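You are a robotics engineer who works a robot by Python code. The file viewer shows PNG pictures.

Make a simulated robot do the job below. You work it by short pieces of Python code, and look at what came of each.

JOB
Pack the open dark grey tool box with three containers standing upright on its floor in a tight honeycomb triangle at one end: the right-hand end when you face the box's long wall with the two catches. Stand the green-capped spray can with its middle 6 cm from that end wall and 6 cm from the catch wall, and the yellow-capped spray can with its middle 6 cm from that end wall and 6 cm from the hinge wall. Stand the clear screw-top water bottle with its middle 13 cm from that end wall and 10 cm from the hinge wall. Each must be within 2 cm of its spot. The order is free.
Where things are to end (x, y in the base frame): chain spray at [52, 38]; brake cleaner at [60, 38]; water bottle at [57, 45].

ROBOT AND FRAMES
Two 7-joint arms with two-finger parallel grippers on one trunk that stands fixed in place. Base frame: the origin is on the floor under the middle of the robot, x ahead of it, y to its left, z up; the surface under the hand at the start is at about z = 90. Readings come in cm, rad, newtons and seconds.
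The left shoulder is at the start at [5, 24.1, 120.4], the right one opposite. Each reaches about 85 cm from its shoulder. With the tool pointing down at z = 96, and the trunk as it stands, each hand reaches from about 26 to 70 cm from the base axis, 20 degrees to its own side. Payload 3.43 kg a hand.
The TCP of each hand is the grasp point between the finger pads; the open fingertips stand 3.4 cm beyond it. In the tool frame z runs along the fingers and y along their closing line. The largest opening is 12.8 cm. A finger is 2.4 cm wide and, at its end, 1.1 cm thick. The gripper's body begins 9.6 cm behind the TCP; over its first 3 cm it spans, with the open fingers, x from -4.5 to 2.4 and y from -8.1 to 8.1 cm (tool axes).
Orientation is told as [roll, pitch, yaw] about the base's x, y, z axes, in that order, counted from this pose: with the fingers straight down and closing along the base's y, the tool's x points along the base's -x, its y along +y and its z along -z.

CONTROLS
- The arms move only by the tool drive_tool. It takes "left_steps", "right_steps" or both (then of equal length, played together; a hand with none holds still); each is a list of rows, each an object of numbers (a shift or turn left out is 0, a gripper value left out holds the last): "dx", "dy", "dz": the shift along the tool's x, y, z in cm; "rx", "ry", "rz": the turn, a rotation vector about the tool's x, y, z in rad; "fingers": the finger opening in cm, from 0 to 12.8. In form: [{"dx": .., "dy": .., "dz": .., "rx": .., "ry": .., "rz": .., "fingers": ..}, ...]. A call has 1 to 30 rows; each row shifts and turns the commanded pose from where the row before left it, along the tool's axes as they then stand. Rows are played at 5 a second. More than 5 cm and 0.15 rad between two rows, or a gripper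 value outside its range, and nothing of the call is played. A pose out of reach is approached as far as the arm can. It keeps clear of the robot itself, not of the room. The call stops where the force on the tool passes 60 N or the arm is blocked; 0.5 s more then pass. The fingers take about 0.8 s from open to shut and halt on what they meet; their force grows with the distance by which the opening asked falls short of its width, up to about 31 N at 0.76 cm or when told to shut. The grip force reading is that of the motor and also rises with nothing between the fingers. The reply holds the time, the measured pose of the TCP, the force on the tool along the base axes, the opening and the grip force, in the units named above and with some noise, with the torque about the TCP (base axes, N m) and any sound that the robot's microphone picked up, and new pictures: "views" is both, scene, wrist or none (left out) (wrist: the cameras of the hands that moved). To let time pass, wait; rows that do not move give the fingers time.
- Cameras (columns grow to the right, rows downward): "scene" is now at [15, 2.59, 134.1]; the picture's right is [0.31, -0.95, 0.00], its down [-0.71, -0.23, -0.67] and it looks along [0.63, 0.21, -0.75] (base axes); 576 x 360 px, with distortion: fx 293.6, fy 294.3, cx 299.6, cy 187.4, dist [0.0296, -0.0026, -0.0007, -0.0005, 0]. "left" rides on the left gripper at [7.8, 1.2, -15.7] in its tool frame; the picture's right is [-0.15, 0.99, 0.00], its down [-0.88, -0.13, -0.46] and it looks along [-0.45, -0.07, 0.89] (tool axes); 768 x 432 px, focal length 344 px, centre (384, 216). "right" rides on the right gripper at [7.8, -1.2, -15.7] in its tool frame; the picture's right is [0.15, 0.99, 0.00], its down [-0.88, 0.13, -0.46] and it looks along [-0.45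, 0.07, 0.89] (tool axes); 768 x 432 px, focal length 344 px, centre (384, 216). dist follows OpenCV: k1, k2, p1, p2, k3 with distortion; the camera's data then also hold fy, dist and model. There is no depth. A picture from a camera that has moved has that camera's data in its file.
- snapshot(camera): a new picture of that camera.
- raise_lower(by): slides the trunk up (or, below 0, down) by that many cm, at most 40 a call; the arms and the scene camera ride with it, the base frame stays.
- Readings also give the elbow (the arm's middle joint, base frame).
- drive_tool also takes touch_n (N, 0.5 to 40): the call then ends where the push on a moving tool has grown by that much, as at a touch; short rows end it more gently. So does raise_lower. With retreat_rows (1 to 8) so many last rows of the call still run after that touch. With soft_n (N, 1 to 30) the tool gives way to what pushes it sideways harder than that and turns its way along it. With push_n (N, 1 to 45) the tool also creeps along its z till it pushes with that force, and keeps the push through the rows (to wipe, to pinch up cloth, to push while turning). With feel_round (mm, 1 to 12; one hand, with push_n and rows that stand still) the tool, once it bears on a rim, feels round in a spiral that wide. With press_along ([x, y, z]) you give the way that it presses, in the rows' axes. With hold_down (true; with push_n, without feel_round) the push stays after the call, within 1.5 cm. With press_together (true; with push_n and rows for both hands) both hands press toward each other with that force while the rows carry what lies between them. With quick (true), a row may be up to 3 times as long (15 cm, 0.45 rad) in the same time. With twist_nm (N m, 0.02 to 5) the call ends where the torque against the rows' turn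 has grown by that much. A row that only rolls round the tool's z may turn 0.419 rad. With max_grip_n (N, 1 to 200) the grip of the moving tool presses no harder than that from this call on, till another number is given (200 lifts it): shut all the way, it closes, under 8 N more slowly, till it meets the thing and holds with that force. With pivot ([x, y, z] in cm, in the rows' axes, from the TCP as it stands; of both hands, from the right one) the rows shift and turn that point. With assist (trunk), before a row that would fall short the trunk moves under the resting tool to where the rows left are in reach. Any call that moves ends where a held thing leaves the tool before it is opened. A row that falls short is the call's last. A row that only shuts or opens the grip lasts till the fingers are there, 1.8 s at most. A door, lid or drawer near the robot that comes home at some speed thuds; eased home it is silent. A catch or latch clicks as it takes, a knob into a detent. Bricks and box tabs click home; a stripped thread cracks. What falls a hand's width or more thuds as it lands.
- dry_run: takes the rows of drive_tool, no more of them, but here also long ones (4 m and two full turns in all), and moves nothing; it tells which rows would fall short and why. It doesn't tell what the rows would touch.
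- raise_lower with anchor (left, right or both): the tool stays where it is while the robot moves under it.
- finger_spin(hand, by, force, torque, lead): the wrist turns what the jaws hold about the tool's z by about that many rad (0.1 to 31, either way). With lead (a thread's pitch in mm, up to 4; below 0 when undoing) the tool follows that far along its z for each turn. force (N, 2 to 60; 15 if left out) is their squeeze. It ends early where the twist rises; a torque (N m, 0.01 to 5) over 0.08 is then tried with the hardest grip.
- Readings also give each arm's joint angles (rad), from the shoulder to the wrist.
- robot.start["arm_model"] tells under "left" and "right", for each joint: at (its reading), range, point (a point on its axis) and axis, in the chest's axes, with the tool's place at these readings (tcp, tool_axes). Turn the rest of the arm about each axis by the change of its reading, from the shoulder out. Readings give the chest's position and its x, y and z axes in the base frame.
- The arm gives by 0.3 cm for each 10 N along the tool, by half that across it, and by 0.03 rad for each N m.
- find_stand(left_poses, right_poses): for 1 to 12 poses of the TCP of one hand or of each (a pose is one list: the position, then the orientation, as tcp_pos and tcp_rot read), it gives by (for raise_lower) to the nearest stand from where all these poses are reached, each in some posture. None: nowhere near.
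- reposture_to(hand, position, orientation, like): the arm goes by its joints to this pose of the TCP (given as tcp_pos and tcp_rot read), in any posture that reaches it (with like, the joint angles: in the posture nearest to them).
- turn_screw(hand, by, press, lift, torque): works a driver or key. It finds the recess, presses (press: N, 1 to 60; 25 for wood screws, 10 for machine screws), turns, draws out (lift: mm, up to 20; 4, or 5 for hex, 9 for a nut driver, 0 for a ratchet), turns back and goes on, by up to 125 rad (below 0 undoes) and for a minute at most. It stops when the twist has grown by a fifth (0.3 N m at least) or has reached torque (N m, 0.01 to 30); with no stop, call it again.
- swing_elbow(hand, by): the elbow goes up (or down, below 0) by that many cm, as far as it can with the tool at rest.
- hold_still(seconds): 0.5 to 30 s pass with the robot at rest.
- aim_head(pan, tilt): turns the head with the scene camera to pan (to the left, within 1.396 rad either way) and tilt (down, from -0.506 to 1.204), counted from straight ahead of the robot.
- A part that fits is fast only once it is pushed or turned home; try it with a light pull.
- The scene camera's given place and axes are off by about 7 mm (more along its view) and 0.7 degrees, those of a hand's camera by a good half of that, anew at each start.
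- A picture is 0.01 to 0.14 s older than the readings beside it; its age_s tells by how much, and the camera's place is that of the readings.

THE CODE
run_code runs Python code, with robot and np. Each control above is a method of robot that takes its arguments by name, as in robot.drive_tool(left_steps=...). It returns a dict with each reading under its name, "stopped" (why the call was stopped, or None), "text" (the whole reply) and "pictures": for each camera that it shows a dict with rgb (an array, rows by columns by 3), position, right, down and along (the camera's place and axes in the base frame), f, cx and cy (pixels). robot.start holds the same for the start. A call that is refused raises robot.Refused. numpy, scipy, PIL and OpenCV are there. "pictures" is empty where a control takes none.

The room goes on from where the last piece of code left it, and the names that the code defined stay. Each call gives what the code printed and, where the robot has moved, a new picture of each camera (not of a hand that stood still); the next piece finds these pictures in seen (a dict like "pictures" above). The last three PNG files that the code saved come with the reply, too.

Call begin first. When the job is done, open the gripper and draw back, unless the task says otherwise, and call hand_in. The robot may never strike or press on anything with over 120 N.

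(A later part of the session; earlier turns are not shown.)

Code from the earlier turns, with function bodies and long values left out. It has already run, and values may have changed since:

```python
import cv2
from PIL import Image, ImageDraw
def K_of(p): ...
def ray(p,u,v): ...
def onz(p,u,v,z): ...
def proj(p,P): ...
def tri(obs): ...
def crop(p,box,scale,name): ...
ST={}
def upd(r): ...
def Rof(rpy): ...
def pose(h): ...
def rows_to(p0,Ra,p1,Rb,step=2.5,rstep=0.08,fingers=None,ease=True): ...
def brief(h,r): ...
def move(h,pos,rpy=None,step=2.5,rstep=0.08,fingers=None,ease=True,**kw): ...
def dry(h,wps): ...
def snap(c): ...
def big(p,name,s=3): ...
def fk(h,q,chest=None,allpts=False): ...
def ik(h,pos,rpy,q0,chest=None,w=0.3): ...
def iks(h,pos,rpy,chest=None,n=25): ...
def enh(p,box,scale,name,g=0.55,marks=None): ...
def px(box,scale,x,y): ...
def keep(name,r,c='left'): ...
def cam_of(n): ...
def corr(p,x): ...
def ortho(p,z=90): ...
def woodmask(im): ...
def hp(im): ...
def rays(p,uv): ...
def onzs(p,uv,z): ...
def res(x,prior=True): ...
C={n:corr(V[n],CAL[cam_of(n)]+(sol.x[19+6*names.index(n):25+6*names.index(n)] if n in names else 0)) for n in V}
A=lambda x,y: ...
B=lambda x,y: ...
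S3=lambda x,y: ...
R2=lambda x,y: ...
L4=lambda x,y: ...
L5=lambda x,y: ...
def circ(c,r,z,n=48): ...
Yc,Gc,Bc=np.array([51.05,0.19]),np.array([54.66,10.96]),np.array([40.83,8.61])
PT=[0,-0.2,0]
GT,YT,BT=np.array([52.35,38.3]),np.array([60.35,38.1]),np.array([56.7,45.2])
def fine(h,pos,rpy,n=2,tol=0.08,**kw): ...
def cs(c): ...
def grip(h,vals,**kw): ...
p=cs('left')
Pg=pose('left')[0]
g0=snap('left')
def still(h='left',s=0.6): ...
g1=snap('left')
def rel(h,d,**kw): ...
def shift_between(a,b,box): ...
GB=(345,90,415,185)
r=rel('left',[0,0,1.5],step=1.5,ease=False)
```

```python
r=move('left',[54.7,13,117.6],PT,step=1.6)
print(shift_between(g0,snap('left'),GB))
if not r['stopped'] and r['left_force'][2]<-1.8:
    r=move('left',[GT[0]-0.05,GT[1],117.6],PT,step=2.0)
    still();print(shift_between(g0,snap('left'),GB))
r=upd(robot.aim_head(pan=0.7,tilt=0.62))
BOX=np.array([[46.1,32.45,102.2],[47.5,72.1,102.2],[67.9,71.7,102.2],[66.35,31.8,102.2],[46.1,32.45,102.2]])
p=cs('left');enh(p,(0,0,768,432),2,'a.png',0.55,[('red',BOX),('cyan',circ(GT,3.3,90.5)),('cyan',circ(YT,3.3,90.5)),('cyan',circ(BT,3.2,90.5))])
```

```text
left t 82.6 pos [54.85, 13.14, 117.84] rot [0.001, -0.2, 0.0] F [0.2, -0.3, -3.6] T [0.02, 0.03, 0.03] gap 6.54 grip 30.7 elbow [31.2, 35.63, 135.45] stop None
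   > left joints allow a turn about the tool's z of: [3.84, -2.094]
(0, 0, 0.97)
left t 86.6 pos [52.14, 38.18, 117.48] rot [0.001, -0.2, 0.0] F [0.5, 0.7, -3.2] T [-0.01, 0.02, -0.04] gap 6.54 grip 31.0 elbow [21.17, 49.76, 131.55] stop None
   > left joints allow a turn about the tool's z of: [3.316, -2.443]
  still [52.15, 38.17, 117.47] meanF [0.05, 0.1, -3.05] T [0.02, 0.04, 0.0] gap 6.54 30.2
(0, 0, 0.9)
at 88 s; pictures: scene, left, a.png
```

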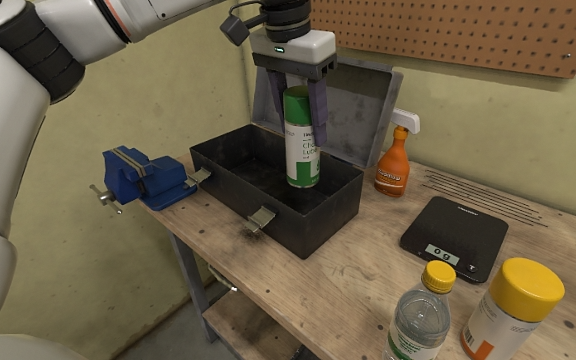

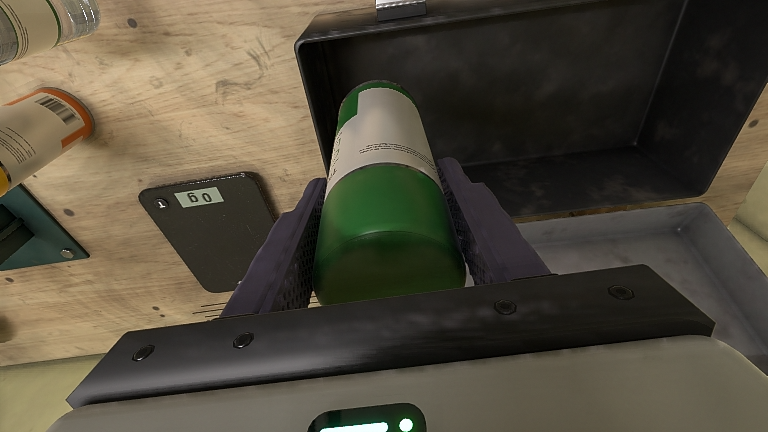

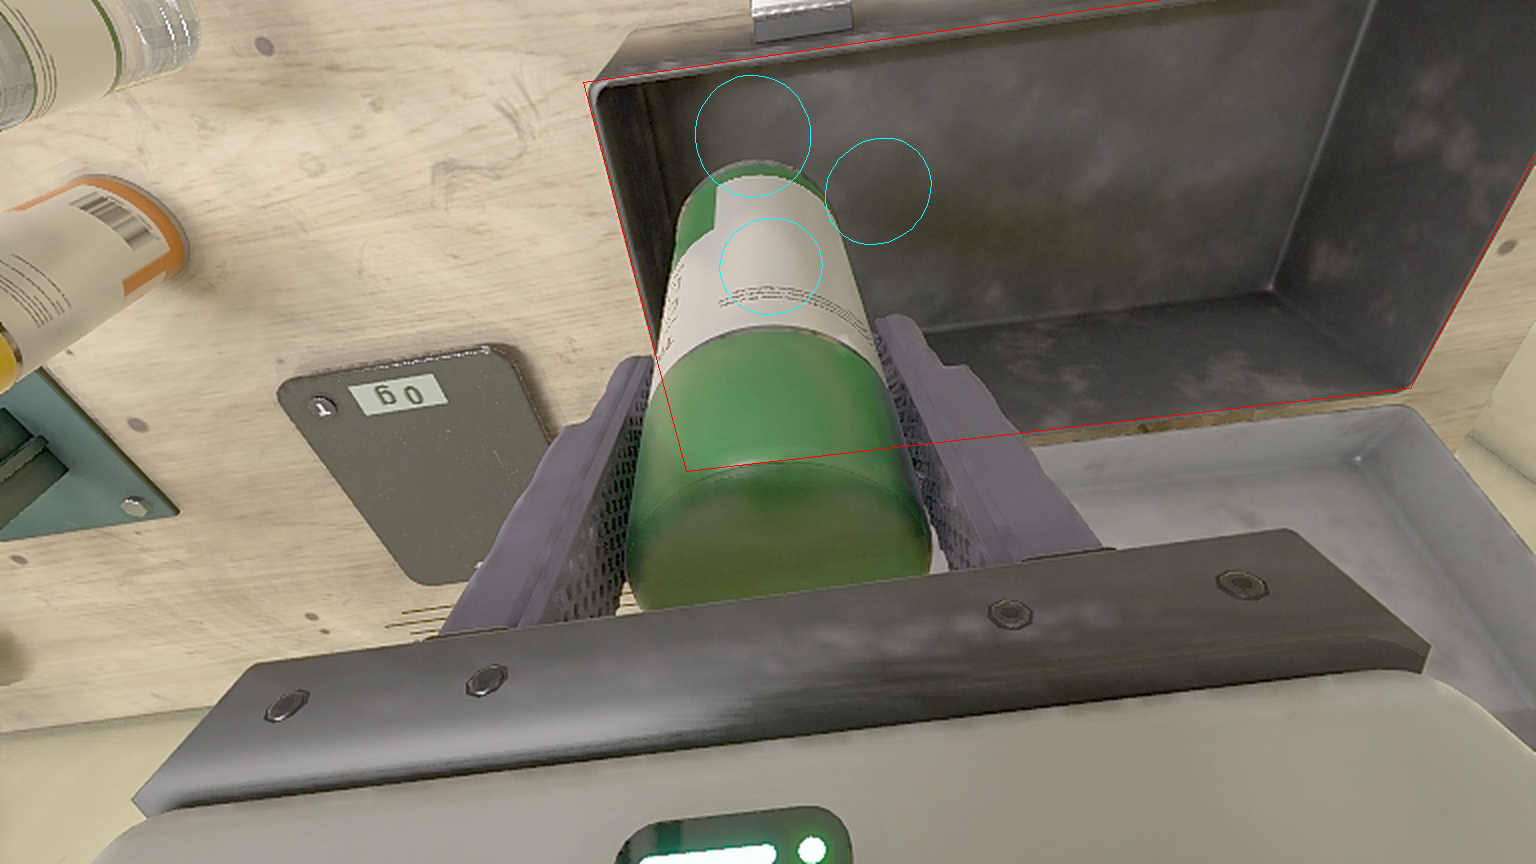

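```python
def down_touch(h,dist,step=0.12,touch=3):
    p,R=pose(h);n=int(np.ceil(dist/step));d=R.T@np.array([0,0,-step])
    r=upd(robot.drive_tool(**{h+'_steps':[dict(dx=float(d[0]),dy=float(d[1]),dz=float(d[2]))]*min(n,30)},touch_n=touch));brief(h,r);return r
r=move('left',[GT[0]-0.05,GT[1]+0.05,109],PT,step=1.0,touch_n=4)
if not r['stopped']: r=move('left',[GT[0]-0.05,GT[1]+0.05,103.8],PT,step=0.8,touch_n=4)
if not r['stopped']: r=down_touch('left',2.0,0.1,3)
still();print(shift_between(g0,snap('left'),GB))
```

```text
left t 92.7 pos [52.27, 38.64, 108.92] rot [-0.005, -0.198, 0.002] F [-0.1, 0.4, -2.2] T [-0.04, 0.01, 0.0] gap 6.54 grip 30.6 elbow [20.08, 50.49, 128.36] stop None
   > left joints allow a turn about the tool's z of: [3.491, -2.443]
left t 95.5 pos [52.27, 38.18, 103.86] rot [0.001, -0.203, 0.0] F [0.1, -0.3, -3.3] T [0.06, 0.0, 0.0] gap 6.56 grip 30.7 elbow [20.6, 50.91, 127.03] stop None
   > left joints allow a turn about the tool's z of: [3.491, -2.443]
left t 98.8 pos [52.35, 38.07, 102.74] rot [0.001, -0.203, 0.002] F [0.5, 0.3, -2.5] T [0.03, 0.03, -0.01] gap 6.56 grip 31.0 elbow [20.46, 51.07, 126.73] stop stopped in row 14 (left hand): the force on the tool changed by as much as was asked; the commanded pose now lies on the row's line, as far along as the tool got
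   > left joints allow a turn about the tool's z of: [3.491, -2.443]
   > stopped in row 14 (left hand): the force on the tool changed by as much as was asked; the commanded pose now lies on the row's line, as far along as the tool got
  still [52.34, 38.07, 103.05] meanF [-0.32, -0.02, -2.86] T [-0.01, -0.01, -0.03] gap 6.56 30.3
(0, 0, 0.61)
at 99 s; pictures: scene, left
```

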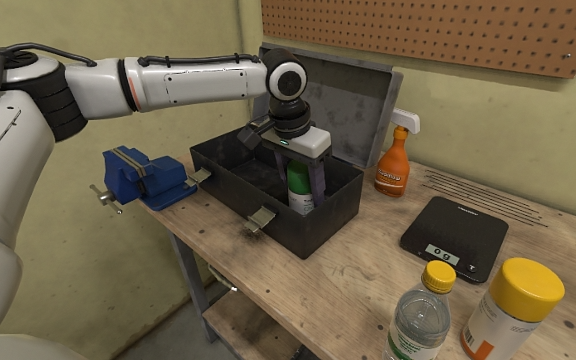

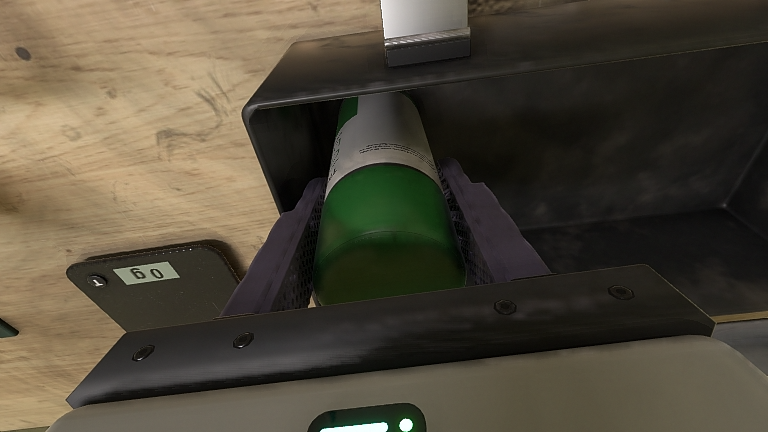

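```python
def nudge(h,d,**kw):
    p,R=pose(h);v=R.T@np.array(d,float)
    r=upd(robot.drive_tool(**{h+'_steps':[dict(dx=float(v[0]),dy=float(v[1]),dz=float(v[2]))]},**kw));return r
def settle(h='left',first=0.3,step=0.1,n=8,thr=-0.6):
    nudge(h,[0,0,-first]);F=still(h)
    for i in range(n):
        if F[2]>thr: break
        nudge(h,[0,0,-step]);F=still(h)
    return F
nudge('left',[0,0.15,0])
F=settle()
```

```text
still [52.34, 38.29, 102.7] meanF [-0.2, 0.07, -2.22] T [0.0, 0.02, -0.01] gap 6.56 30.3
  still [52.35, 38.29, 102.7] meanF [0.21, -0.15, -0.32] T [0.01, 0.04, -0.04] gap 6.56 30.9
at 102 s; pictures: scene
```

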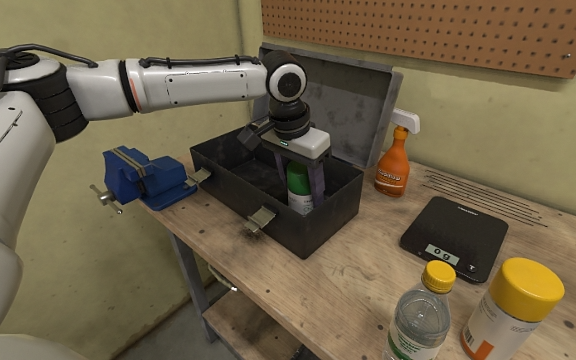

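```python
r=grip('left',[6.9,7.4,7.4,7.4]);still()
if ST['left_finger_gap']>7.2:
    r=rel('left',[0,0,4],step=0.8,touch_n=3)
    if not r['stopped']: r=rel('left',[0,0,11],step=1.2)
p=cs('left');enh(p,(200,0,600,300),4,'a.png',0.55,[('red',BOX),('cyan',circ(GT,3.3,90.65)),('cyan',circ(GT,3.15,108.05))])
```

```text
left t 103.2 pos [52.35, 38.29, 102.63] rot [0.0, -0.205, -0.001] F [0.0, 0.2, 0.1] T [0.0, 0.01, -0.03] gap 7.35 grip 0.1 elbow [20.43, 50.91, 126.19] stop None
   > left joints allow a turn about the tool's z of: [3.491, -2.443]
  still [52.35, 38.29, 102.64] meanF [-0.16, -0.25, -0.04] T [0.01, 0.02, 0.03] gap 7.35 0.0
left t 106.2 pos [52.35, 38.38, 106.66] rot [0.0, -0.205, -0.001] F [0.1, 0.0, -0.4] T [0.01, 0.01, 0.0] gap 7.35 grip 0.1 elbow [20.13, 50.91, 127.39] stop None
   > left joints allow a turn about the tool's z of: [3.491, -2.443]
left t 109.3 pos [52.35, 38.33, 117.67] rot [0.0, -0.205, 0.001] F [-0.3, 0.0, -0.7] T [-0.01, 0.02, -0.01] gap 7.35 grip 0.1 elbow [21.14, 49.5, 131.24] stop None
   > left joints allow a turn about the tool's z of: [3.316, -2.443]
at 109 s; pictures: scene, left, a.png
```

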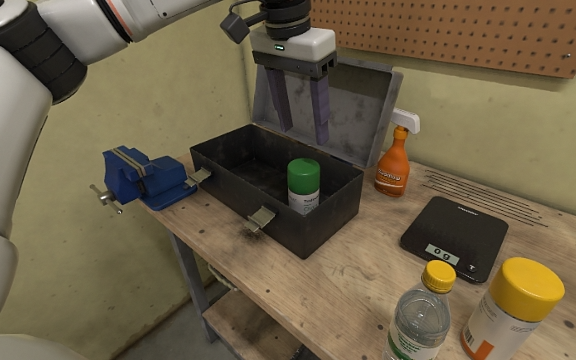

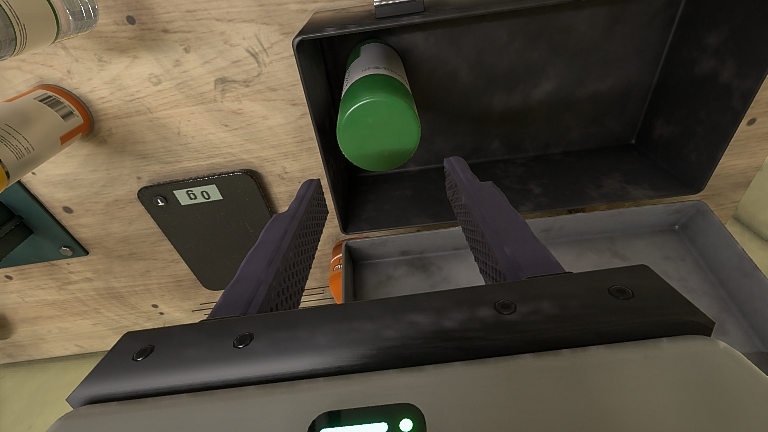

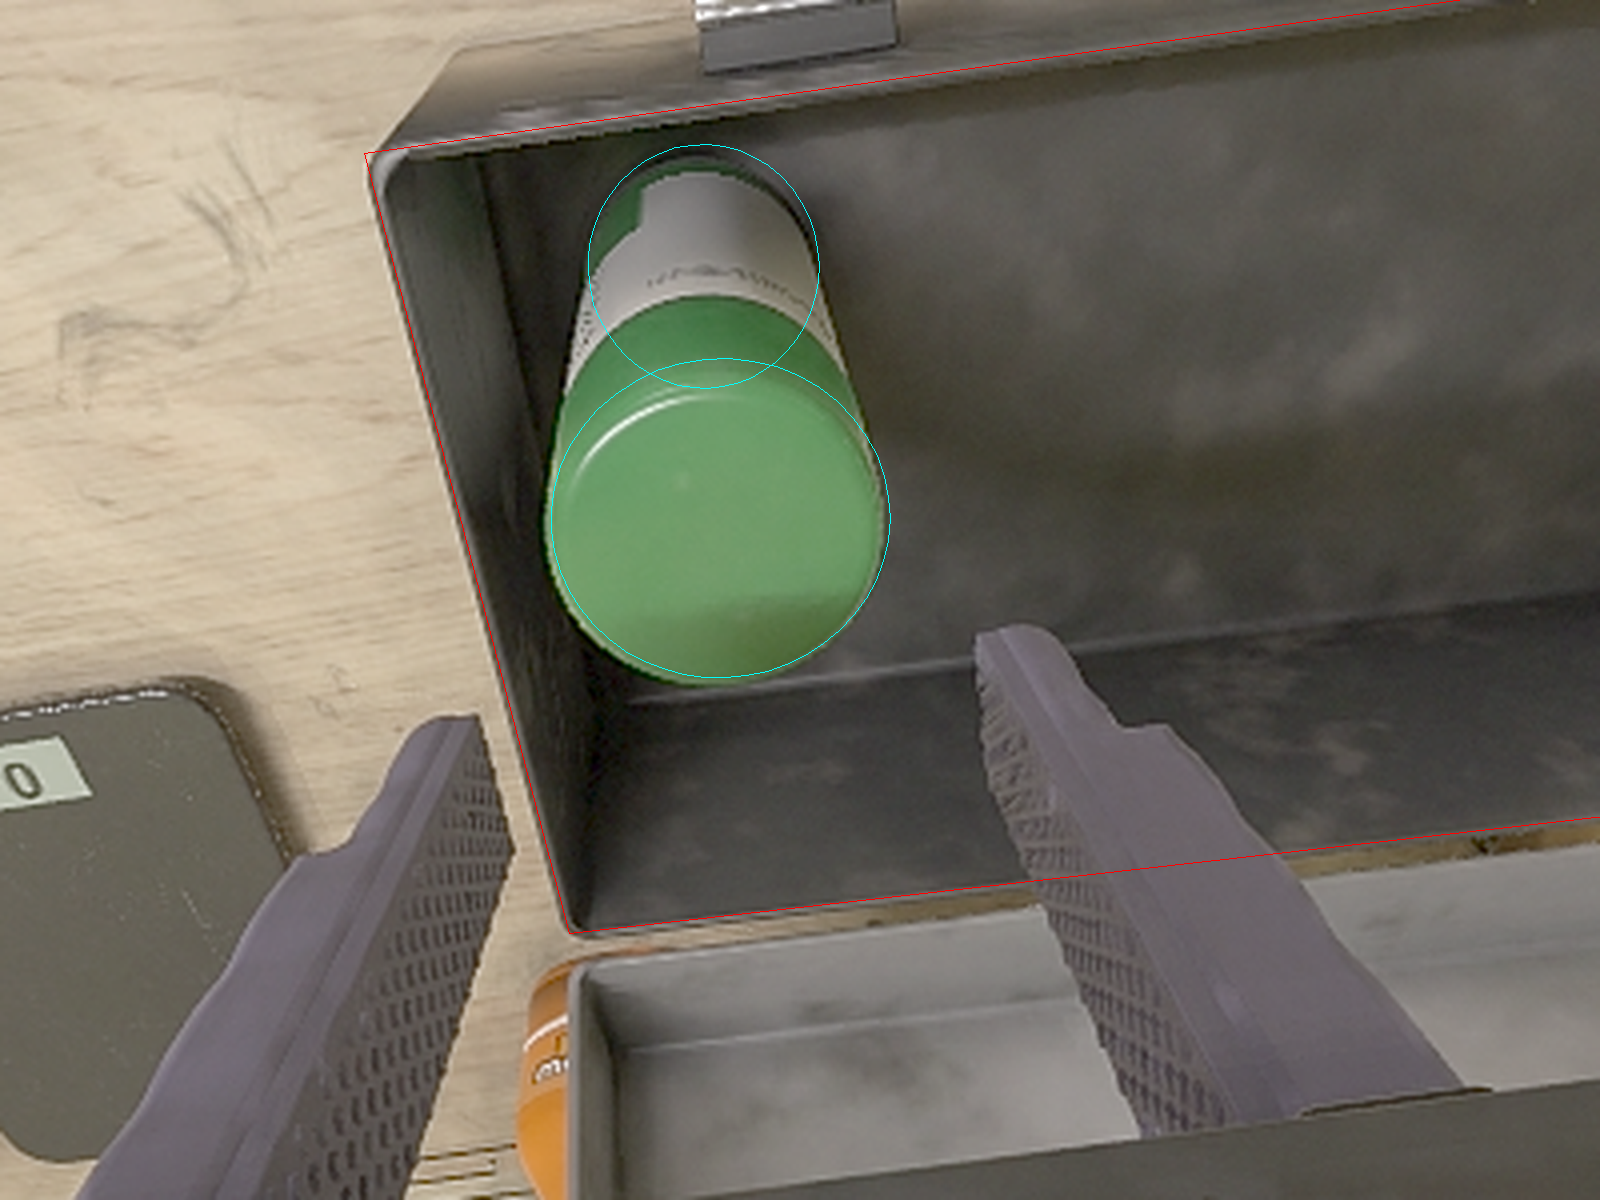

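```python
r=move('left',[*Yc,118.5],PT,step=2.8,fingers=9.2)
r=move('left',[*Yc,114],PT,step=1.5)
r=upd(robot.aim_head(pan=0.2,tilt=0.62))
p=cs('left');enh(p,(200,0,600,300),4,'a.png',0.7,[('red',circ(Yc,3.15,107.6)),('red',circ(Yc,3.3,90.2))])
```

```text
left t 113.7 pos [51.06, 0.31, 118.34] rot [0.0, -0.205, 0.001] F [-0.2, -0.3, 0.8] T [0.02, 0.0, -0.01] gap 9.18 grip 0.0 elbow [32.62, 26.63, 136.71] stop None
   > left joints allow a turn about the tool's z of: [4.014, -1.92]
left t 115.1 pos [51.08, 0.04, 114.11] rot [0.002, -0.19, 0.0] F [0.1, 0.2, 0.6] T [-0.01, -0.01, -0.02] gap 9.18 grip 0.1 elbow [33.57, 26.82, 134.97] stop None
   > left joints allow a turn about the tool's z of: [4.189, -2.269]
at 116 s; pictures: scene, left, a.png
```

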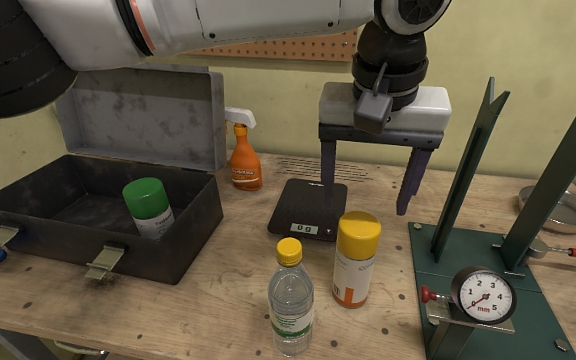

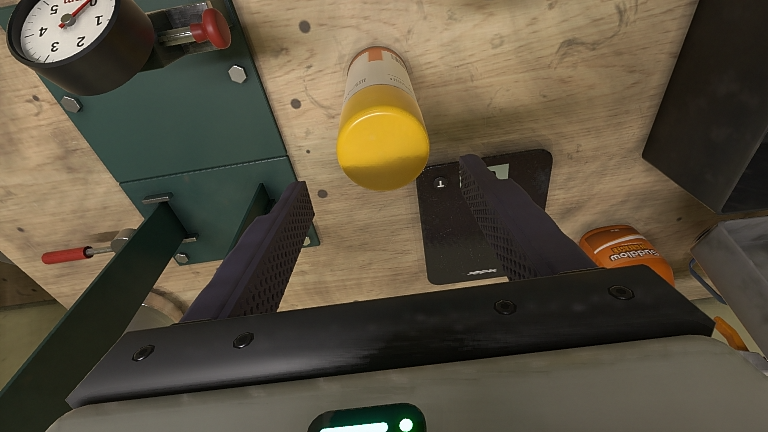

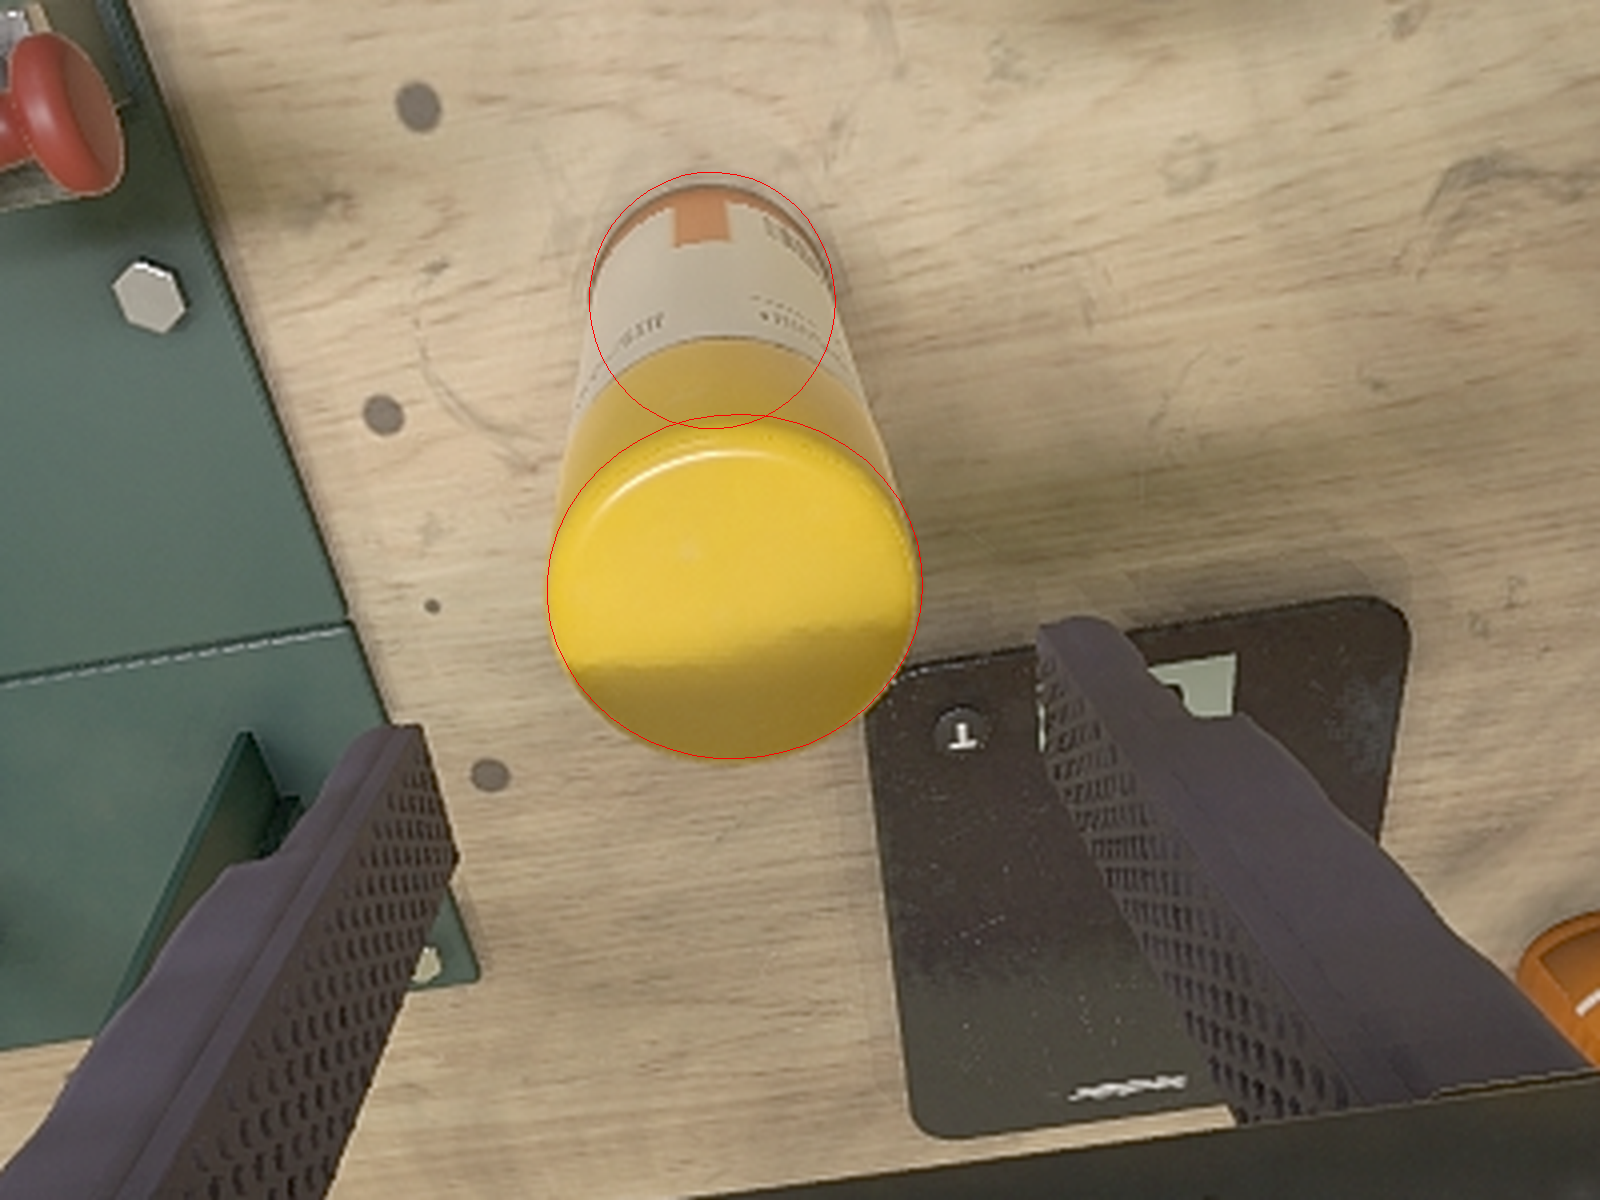

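```python
knob,_=tri([(C['l9'],243,60),(C['l8'],181,102),(p,217,28)]);print('knob',knob,_)
assert knob[1]<-9 or knob[0]<44
r=move('left',[Yc[0]+0.05,Yc[1]-0.05,106],PT,step=1.0,touch_n=4)
if not r['stopped']: r=rel('left',[0,0,102.25-pose('left')[0][2]],step=0.8,touch_n=4)
if not r['stopped']:
    r=grip('left',[8.0,7.2,6.7,6.0,0,0,0])
    Py=pose('left')[0];y0=snap('left');still()
    r=rel('left',[0,0,1.0],step=0.4);still(s=1.5)
    print(shift_between(y0,snap('left'),GB))
```

```text
knob [ 42.84  -9.06 103.81] [array([ 0.8, -0.2]), array([-0.6, -0.4]), array([-0.2,  1. ])]
left t 120.4 pos [50.9, 0.19, 106.08] rot [-0.003, -0.2, 0.001] F [-0.5, -0.2, 0.1] T [-0.03, -0.02, -0.03] gap 9.18 grip 0.0 elbow [34.8, 27.88, 131.13] stop None
   > left joints allow a turn about the tool's z of: [4.189, -1.745]
left t 122.5 pos [51.12, 0.15, 102.08] rot [-0.003, -0.2, 0.001] F [0.5, 0.8, 0.1] T [-0.02, 0.02, 0.01] gap 9.18 grip 0.1 elbow [35.06, 27.89, 129.36] stop None
   > left joints allow a turn about the tool's z of: [4.189, -1.745]
left t 124.9 pos [51.12, 0.12, 102.08] rot [-0.001, -0.2, 0.001] F [0.5, 0.8, 0.2] T [-0.04, -0.02, 0.03] gap 6.54 grip 30.3 elbow [34.97, 28.07, 129.71] stop None
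   > left joints allow a turn about the tool's z of: [4.189, -1.745]
  still [51.12, 0.12, 102.08] meanF [-0.29, 0.86, 0.24] T [-0.03, -0.02, 0.0] gap 6.54 31.1
left t 126.6 pos [51.2, 0.24, 103.08] rot [-0.001, -0.2, 0.001] F [0.5, -0.1, -3.3] T [-0.02, -0.02, 0.07] gap 6.54 grip 30.8 elbow [34.97, 27.91, 130.16] stop None
   > left joints allow a turn about the tool's z of: [4.189, -1.745]
  still [51.19, 0.23, 103.05] meanF [-0.01, -0.05, -2.97] T [0.01, 0.0, 0.03] gap 6.54 30.8
(0, 0, 0.98)
at 128 s; pictures: scene, left
```

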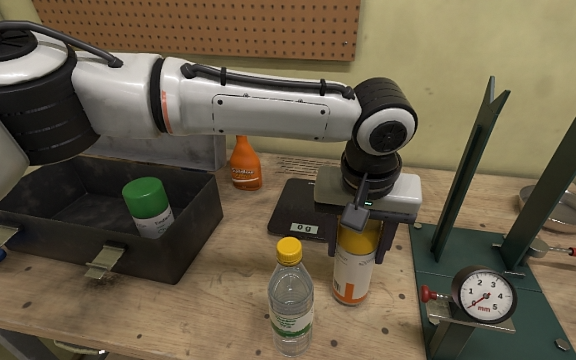

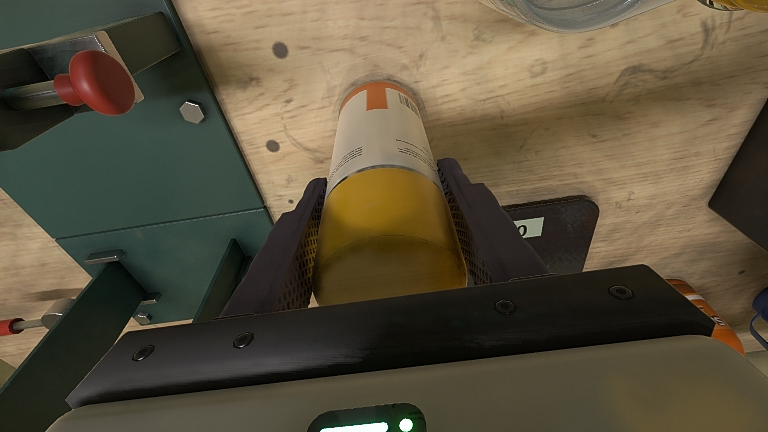

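```python
dry('left',[([51.3,0.2,117.5],PT),([60.4,22,117.5],PT),([*YT,117.5],PT),([*YT,102.4],PT)])
r=move('left',[51.5,0.2,117.5],PT,step=1.6)
print(shift_between(y0,snap('left'),GB))
if not r['stopped'] and r['left_force'][2]<-1.8:
    r=move('left',[60.45,24,117.5],PT,step=2.0)
    r=move('left',[60.45,YT[1],117.5],PT,step=1.2,touch_n=4)
    still();print(shift_between(y0,snap('left'),GB))
r=upd(robot.aim_head(pan=0.7,tilt=0.62))
p=cs('left');enh(p,(0,0,768,432),2,'a.png',0.55,[('red',BOX),('cyan',circ(GT,3.15,108.05)),('cyan',circ(YT,3.3,90.5)),('cyan',circ(BT,3.2,90.5))])
```

```text
every row is in reach
left t 131.4 pos [51.25, 0.04, 117.57] rot [-0.001, -0.2, 0.001] F [0.3, -0.3, -4.0] T [-0.01, 0.0, 0.0] gap 6.54 grip 30.9 elbow [33.25, 26.38, 136.16] stop None
   > left joints allow a turn about the tool's z of: [4.014, -1.92]
(0, 0, 0.91)
left t 135.7 pos [60.54, 24.1, 117.61] rot [-0.001, -0.2, -0.001] F [-0.2, 0.4, -4.0] T [0.02, 0.0, 0.0] gap 6.54 grip 30.5 elbow [30.38, 38.71, 133.67] stop None
   > left joints allow a turn about the tool's z of: [3.491, -2.443]
left t 142.3 pos [60.44, 38.07, 117.38] rot [-0.001, -0.2, 0.001] F [0.1, 0.6, -3.7] T [-0.04, 0.0, 0.01] gap 6.54 grip 30.6 elbow [27.4, 43.77, 132.23] stop None
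   > left joints allow a turn about the tool's z of: [3.142, -2.793]
  still [60.44, 38.05, 117.38] meanF [0.03, 0.0, -3.28] T [-0.02, 0.0, 0.0] gap 6.54 30.5
(0, 0, 0.75)
at 144 s; pictures: scene, left, a.png
```

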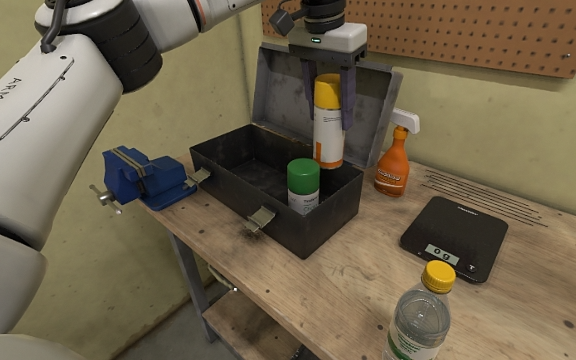

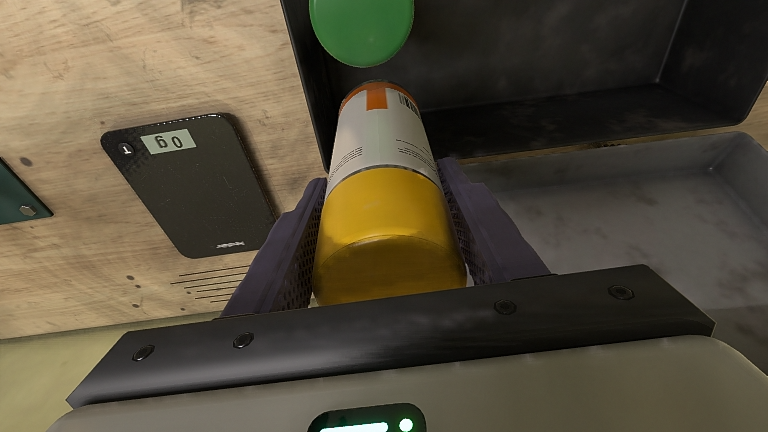

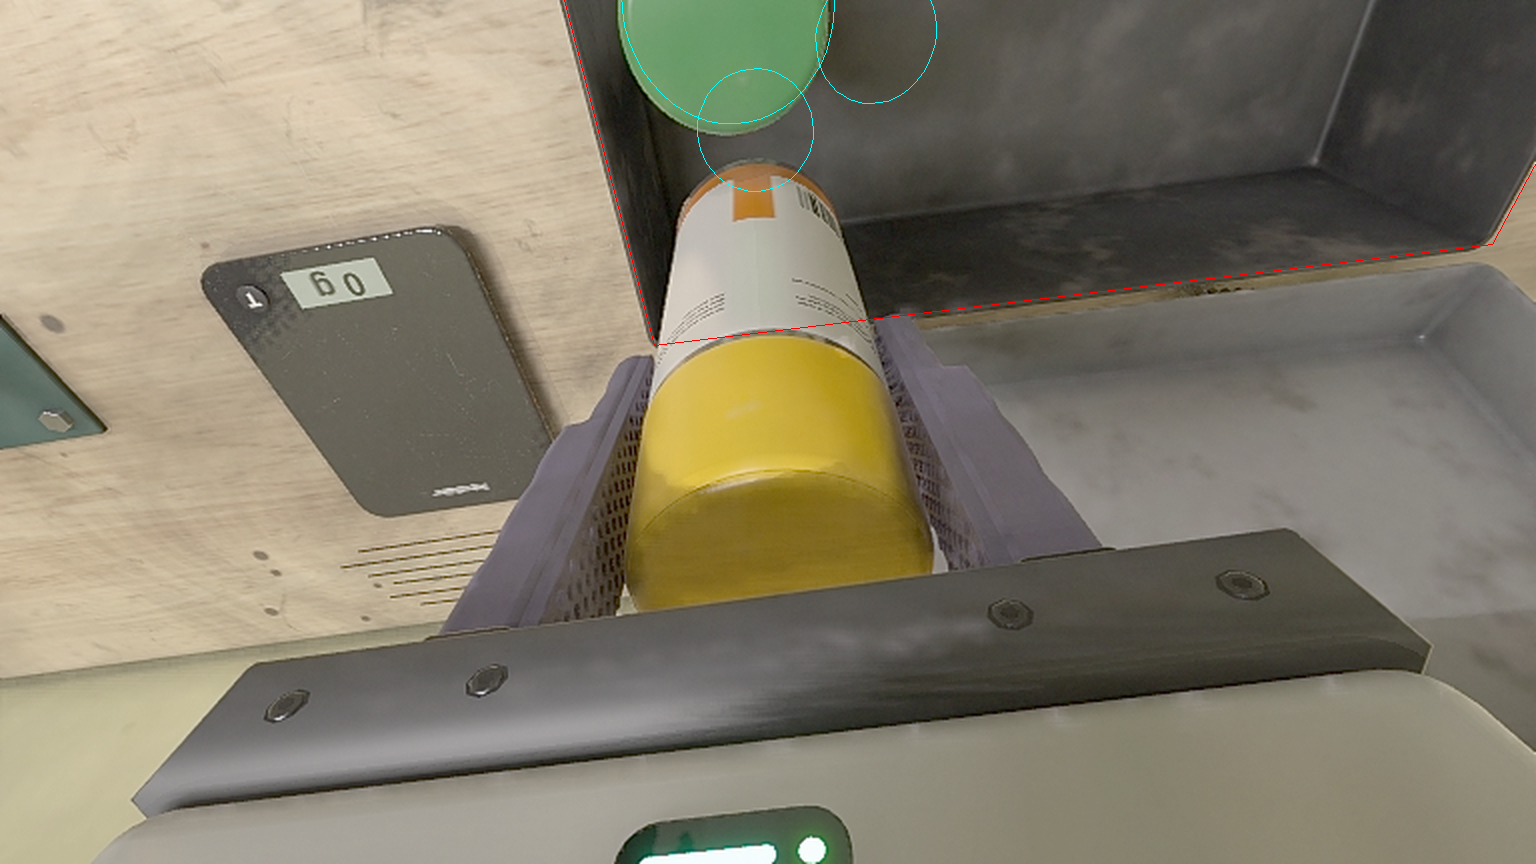

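```python
r=move('left',[60.4,38.1,109],PT,step=1.0,touch_n=4)
if not r['stopped']: r=rel('left',[0,0,103.3-pose('left')[0][2]],step=0.8,touch_n=4)
if not r['stopped']:
    F=still()
    F=settle(first=max(0.1,pose('left')[0][2]-102.75),n=8)
print(shift_between(y0,snap('left'),(345,130,415,200)))
big(snap('left'),'a.png',2)
```

```text
left t 148.4 pos [60.42, 38.19, 108.95] rot [-0.001, -0.2, 0.001] F [0.0, 0.3, -2.8] T [0.0, -0.03, 0.0] gap 6.54 grip 31.2 elbow [26.73, 45.74, 128.97] stop None
   > left joints allow a turn about the tool's z of: [3.316, -2.618]
left t 151.6 pos [60.47, 38.18, 103.41] rot [-0.001, -0.2, 0.001] F [-0.1, -0.7, -2.7] T [0.02, 0.0, -0.02] gap 6.54 grip 30.5 elbow [26.58, 46.08, 127.14] stop None
   > left joints allow a turn about the tool's z of: [3.316, -2.618]
  still [60.5, 38.21, 103.4] meanF [0.24, 0.1, -3.08] T [0.01, 0.01, -0.01] gap 6.54 30.9
  still [60.4, 38.2, 102.79] meanF [-0.22, 0.02, -3.02] T [0.0, -0.04, 0.02] gap 6.54 31.0
  still [60.49, 38.25, 102.53] meanF [-0.1, -0.17, -3.01] T [0.03, -0.02, 0.03] gap 6.54 31.0
  still [60.5, 38.25, 102.54] meanF [0.08, 0.02, -3.29] T [0.02, -0.02, -0.02] gap 6.54 30.7
  still [60.37, 38.17, 102.55] meanF [0.94, 0.28, -0.21] T [0.08, -0.03, 0.0] gap 6.54 30.8
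(15, 7, 0.68)
at 157 s; pictures: scene, left, a.png
```

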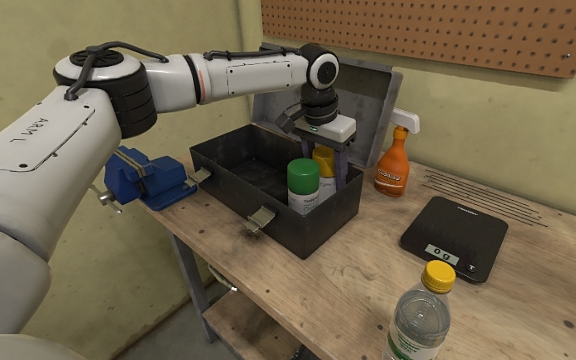

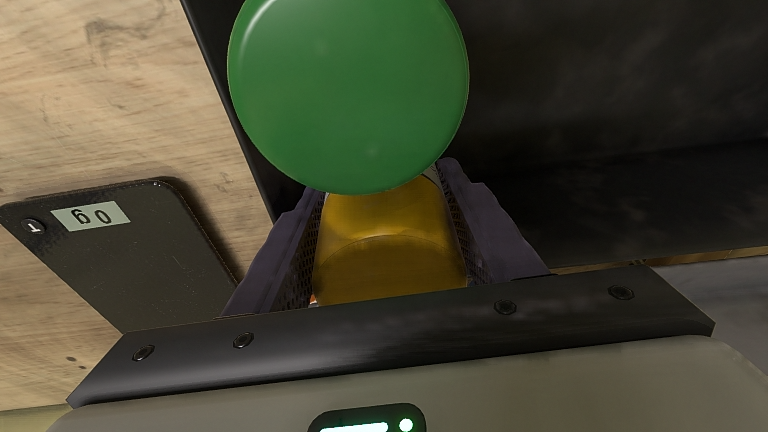

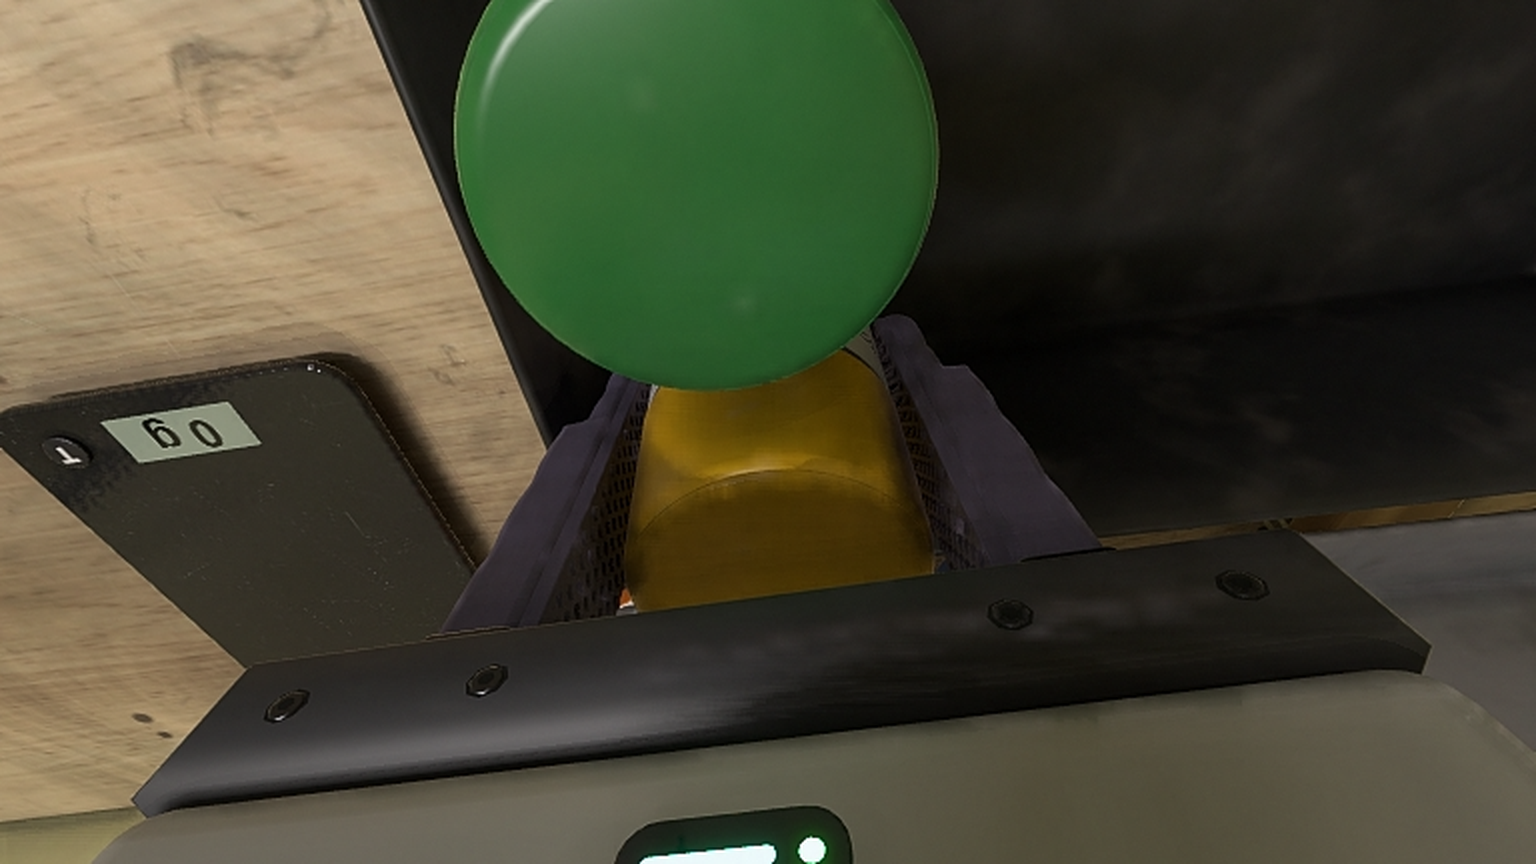

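```python
r=grip('left',[6.9,7.4,7.4,7.4]);still()
if ST['left_finger_gap']>7.2:
    r=rel('left',[0,0,4],step=0.8,touch_n=3)
    if not r['stopped']: r=rel('left',[0,0,11],step=1.2)
    if not r['stopped']: r=move('left',[53,40,120],PT,step=2)
p=cs('left');enh(p,(200,0,600,300),4,'a.png',0.55,[('red',BOX)]+[('cyan',circ(c,r_,z)) for c in (GT,YT) for r_,z in ((3.3,90.65),(3.15,108.05))]+[('blue',circ(BT,3.2,90.65))])
```

```text
left t 157.9 pos [60.33, 38.12, 102.4] rot [0.0, -0.202, -0.001] F [1.4, 1.0, -0.8] T [0.0, -0.01, -0.02] gap 7.33 grip 0.1 elbow [26.81, 46.09, 126.44] stop None
   > left joints allow a turn about the tool's z of: [3.316, -2.618]
  still [60.34, 38.13, 102.41] meanF [-0.16, -0.03, -0.17] T [0.0, 0.0, 0.01] gap 7.33 0.1
left t 160.7 pos [60.39, 38.15, 106.5] rot [-0.002, -0.202, -0.001] F [-0.8, 0.0, 0.2] T [-0.01, -0.01, -0.01] gap 7.33 grip 0.2 elbow [26.65, 46.19, 127.5] stop None
   > left joints allow a turn about the tool's z of: [3.316, -2.618]
left t 163.9 pos [60.46, 38.1, 117.54] rot [0.0, -0.202, -0.001] F [0.8, -0.8, 0.9] T [-0.03, -0.02, 0.01] gap 7.33 grip 0.0 elbow [27.28, 43.69, 132.27] stop None
   > left joints allow a turn about the tool's z of: [3.142, -2.793]
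left t 165.7 pos [53.0, 40.0, 120.11] rot [-0.002, -0.204, 0.001] F [0.1, 0.3, 0.6] T [0.03, -0.01, 0.01] gap 7.33 grip 0.0 elbow [21.57, 48.78, 132.74] stop None
   > left joints allow a turn about the tool's z of: [3.316, -2.618]
at 166 s; pictures: scene, left, a.png
```

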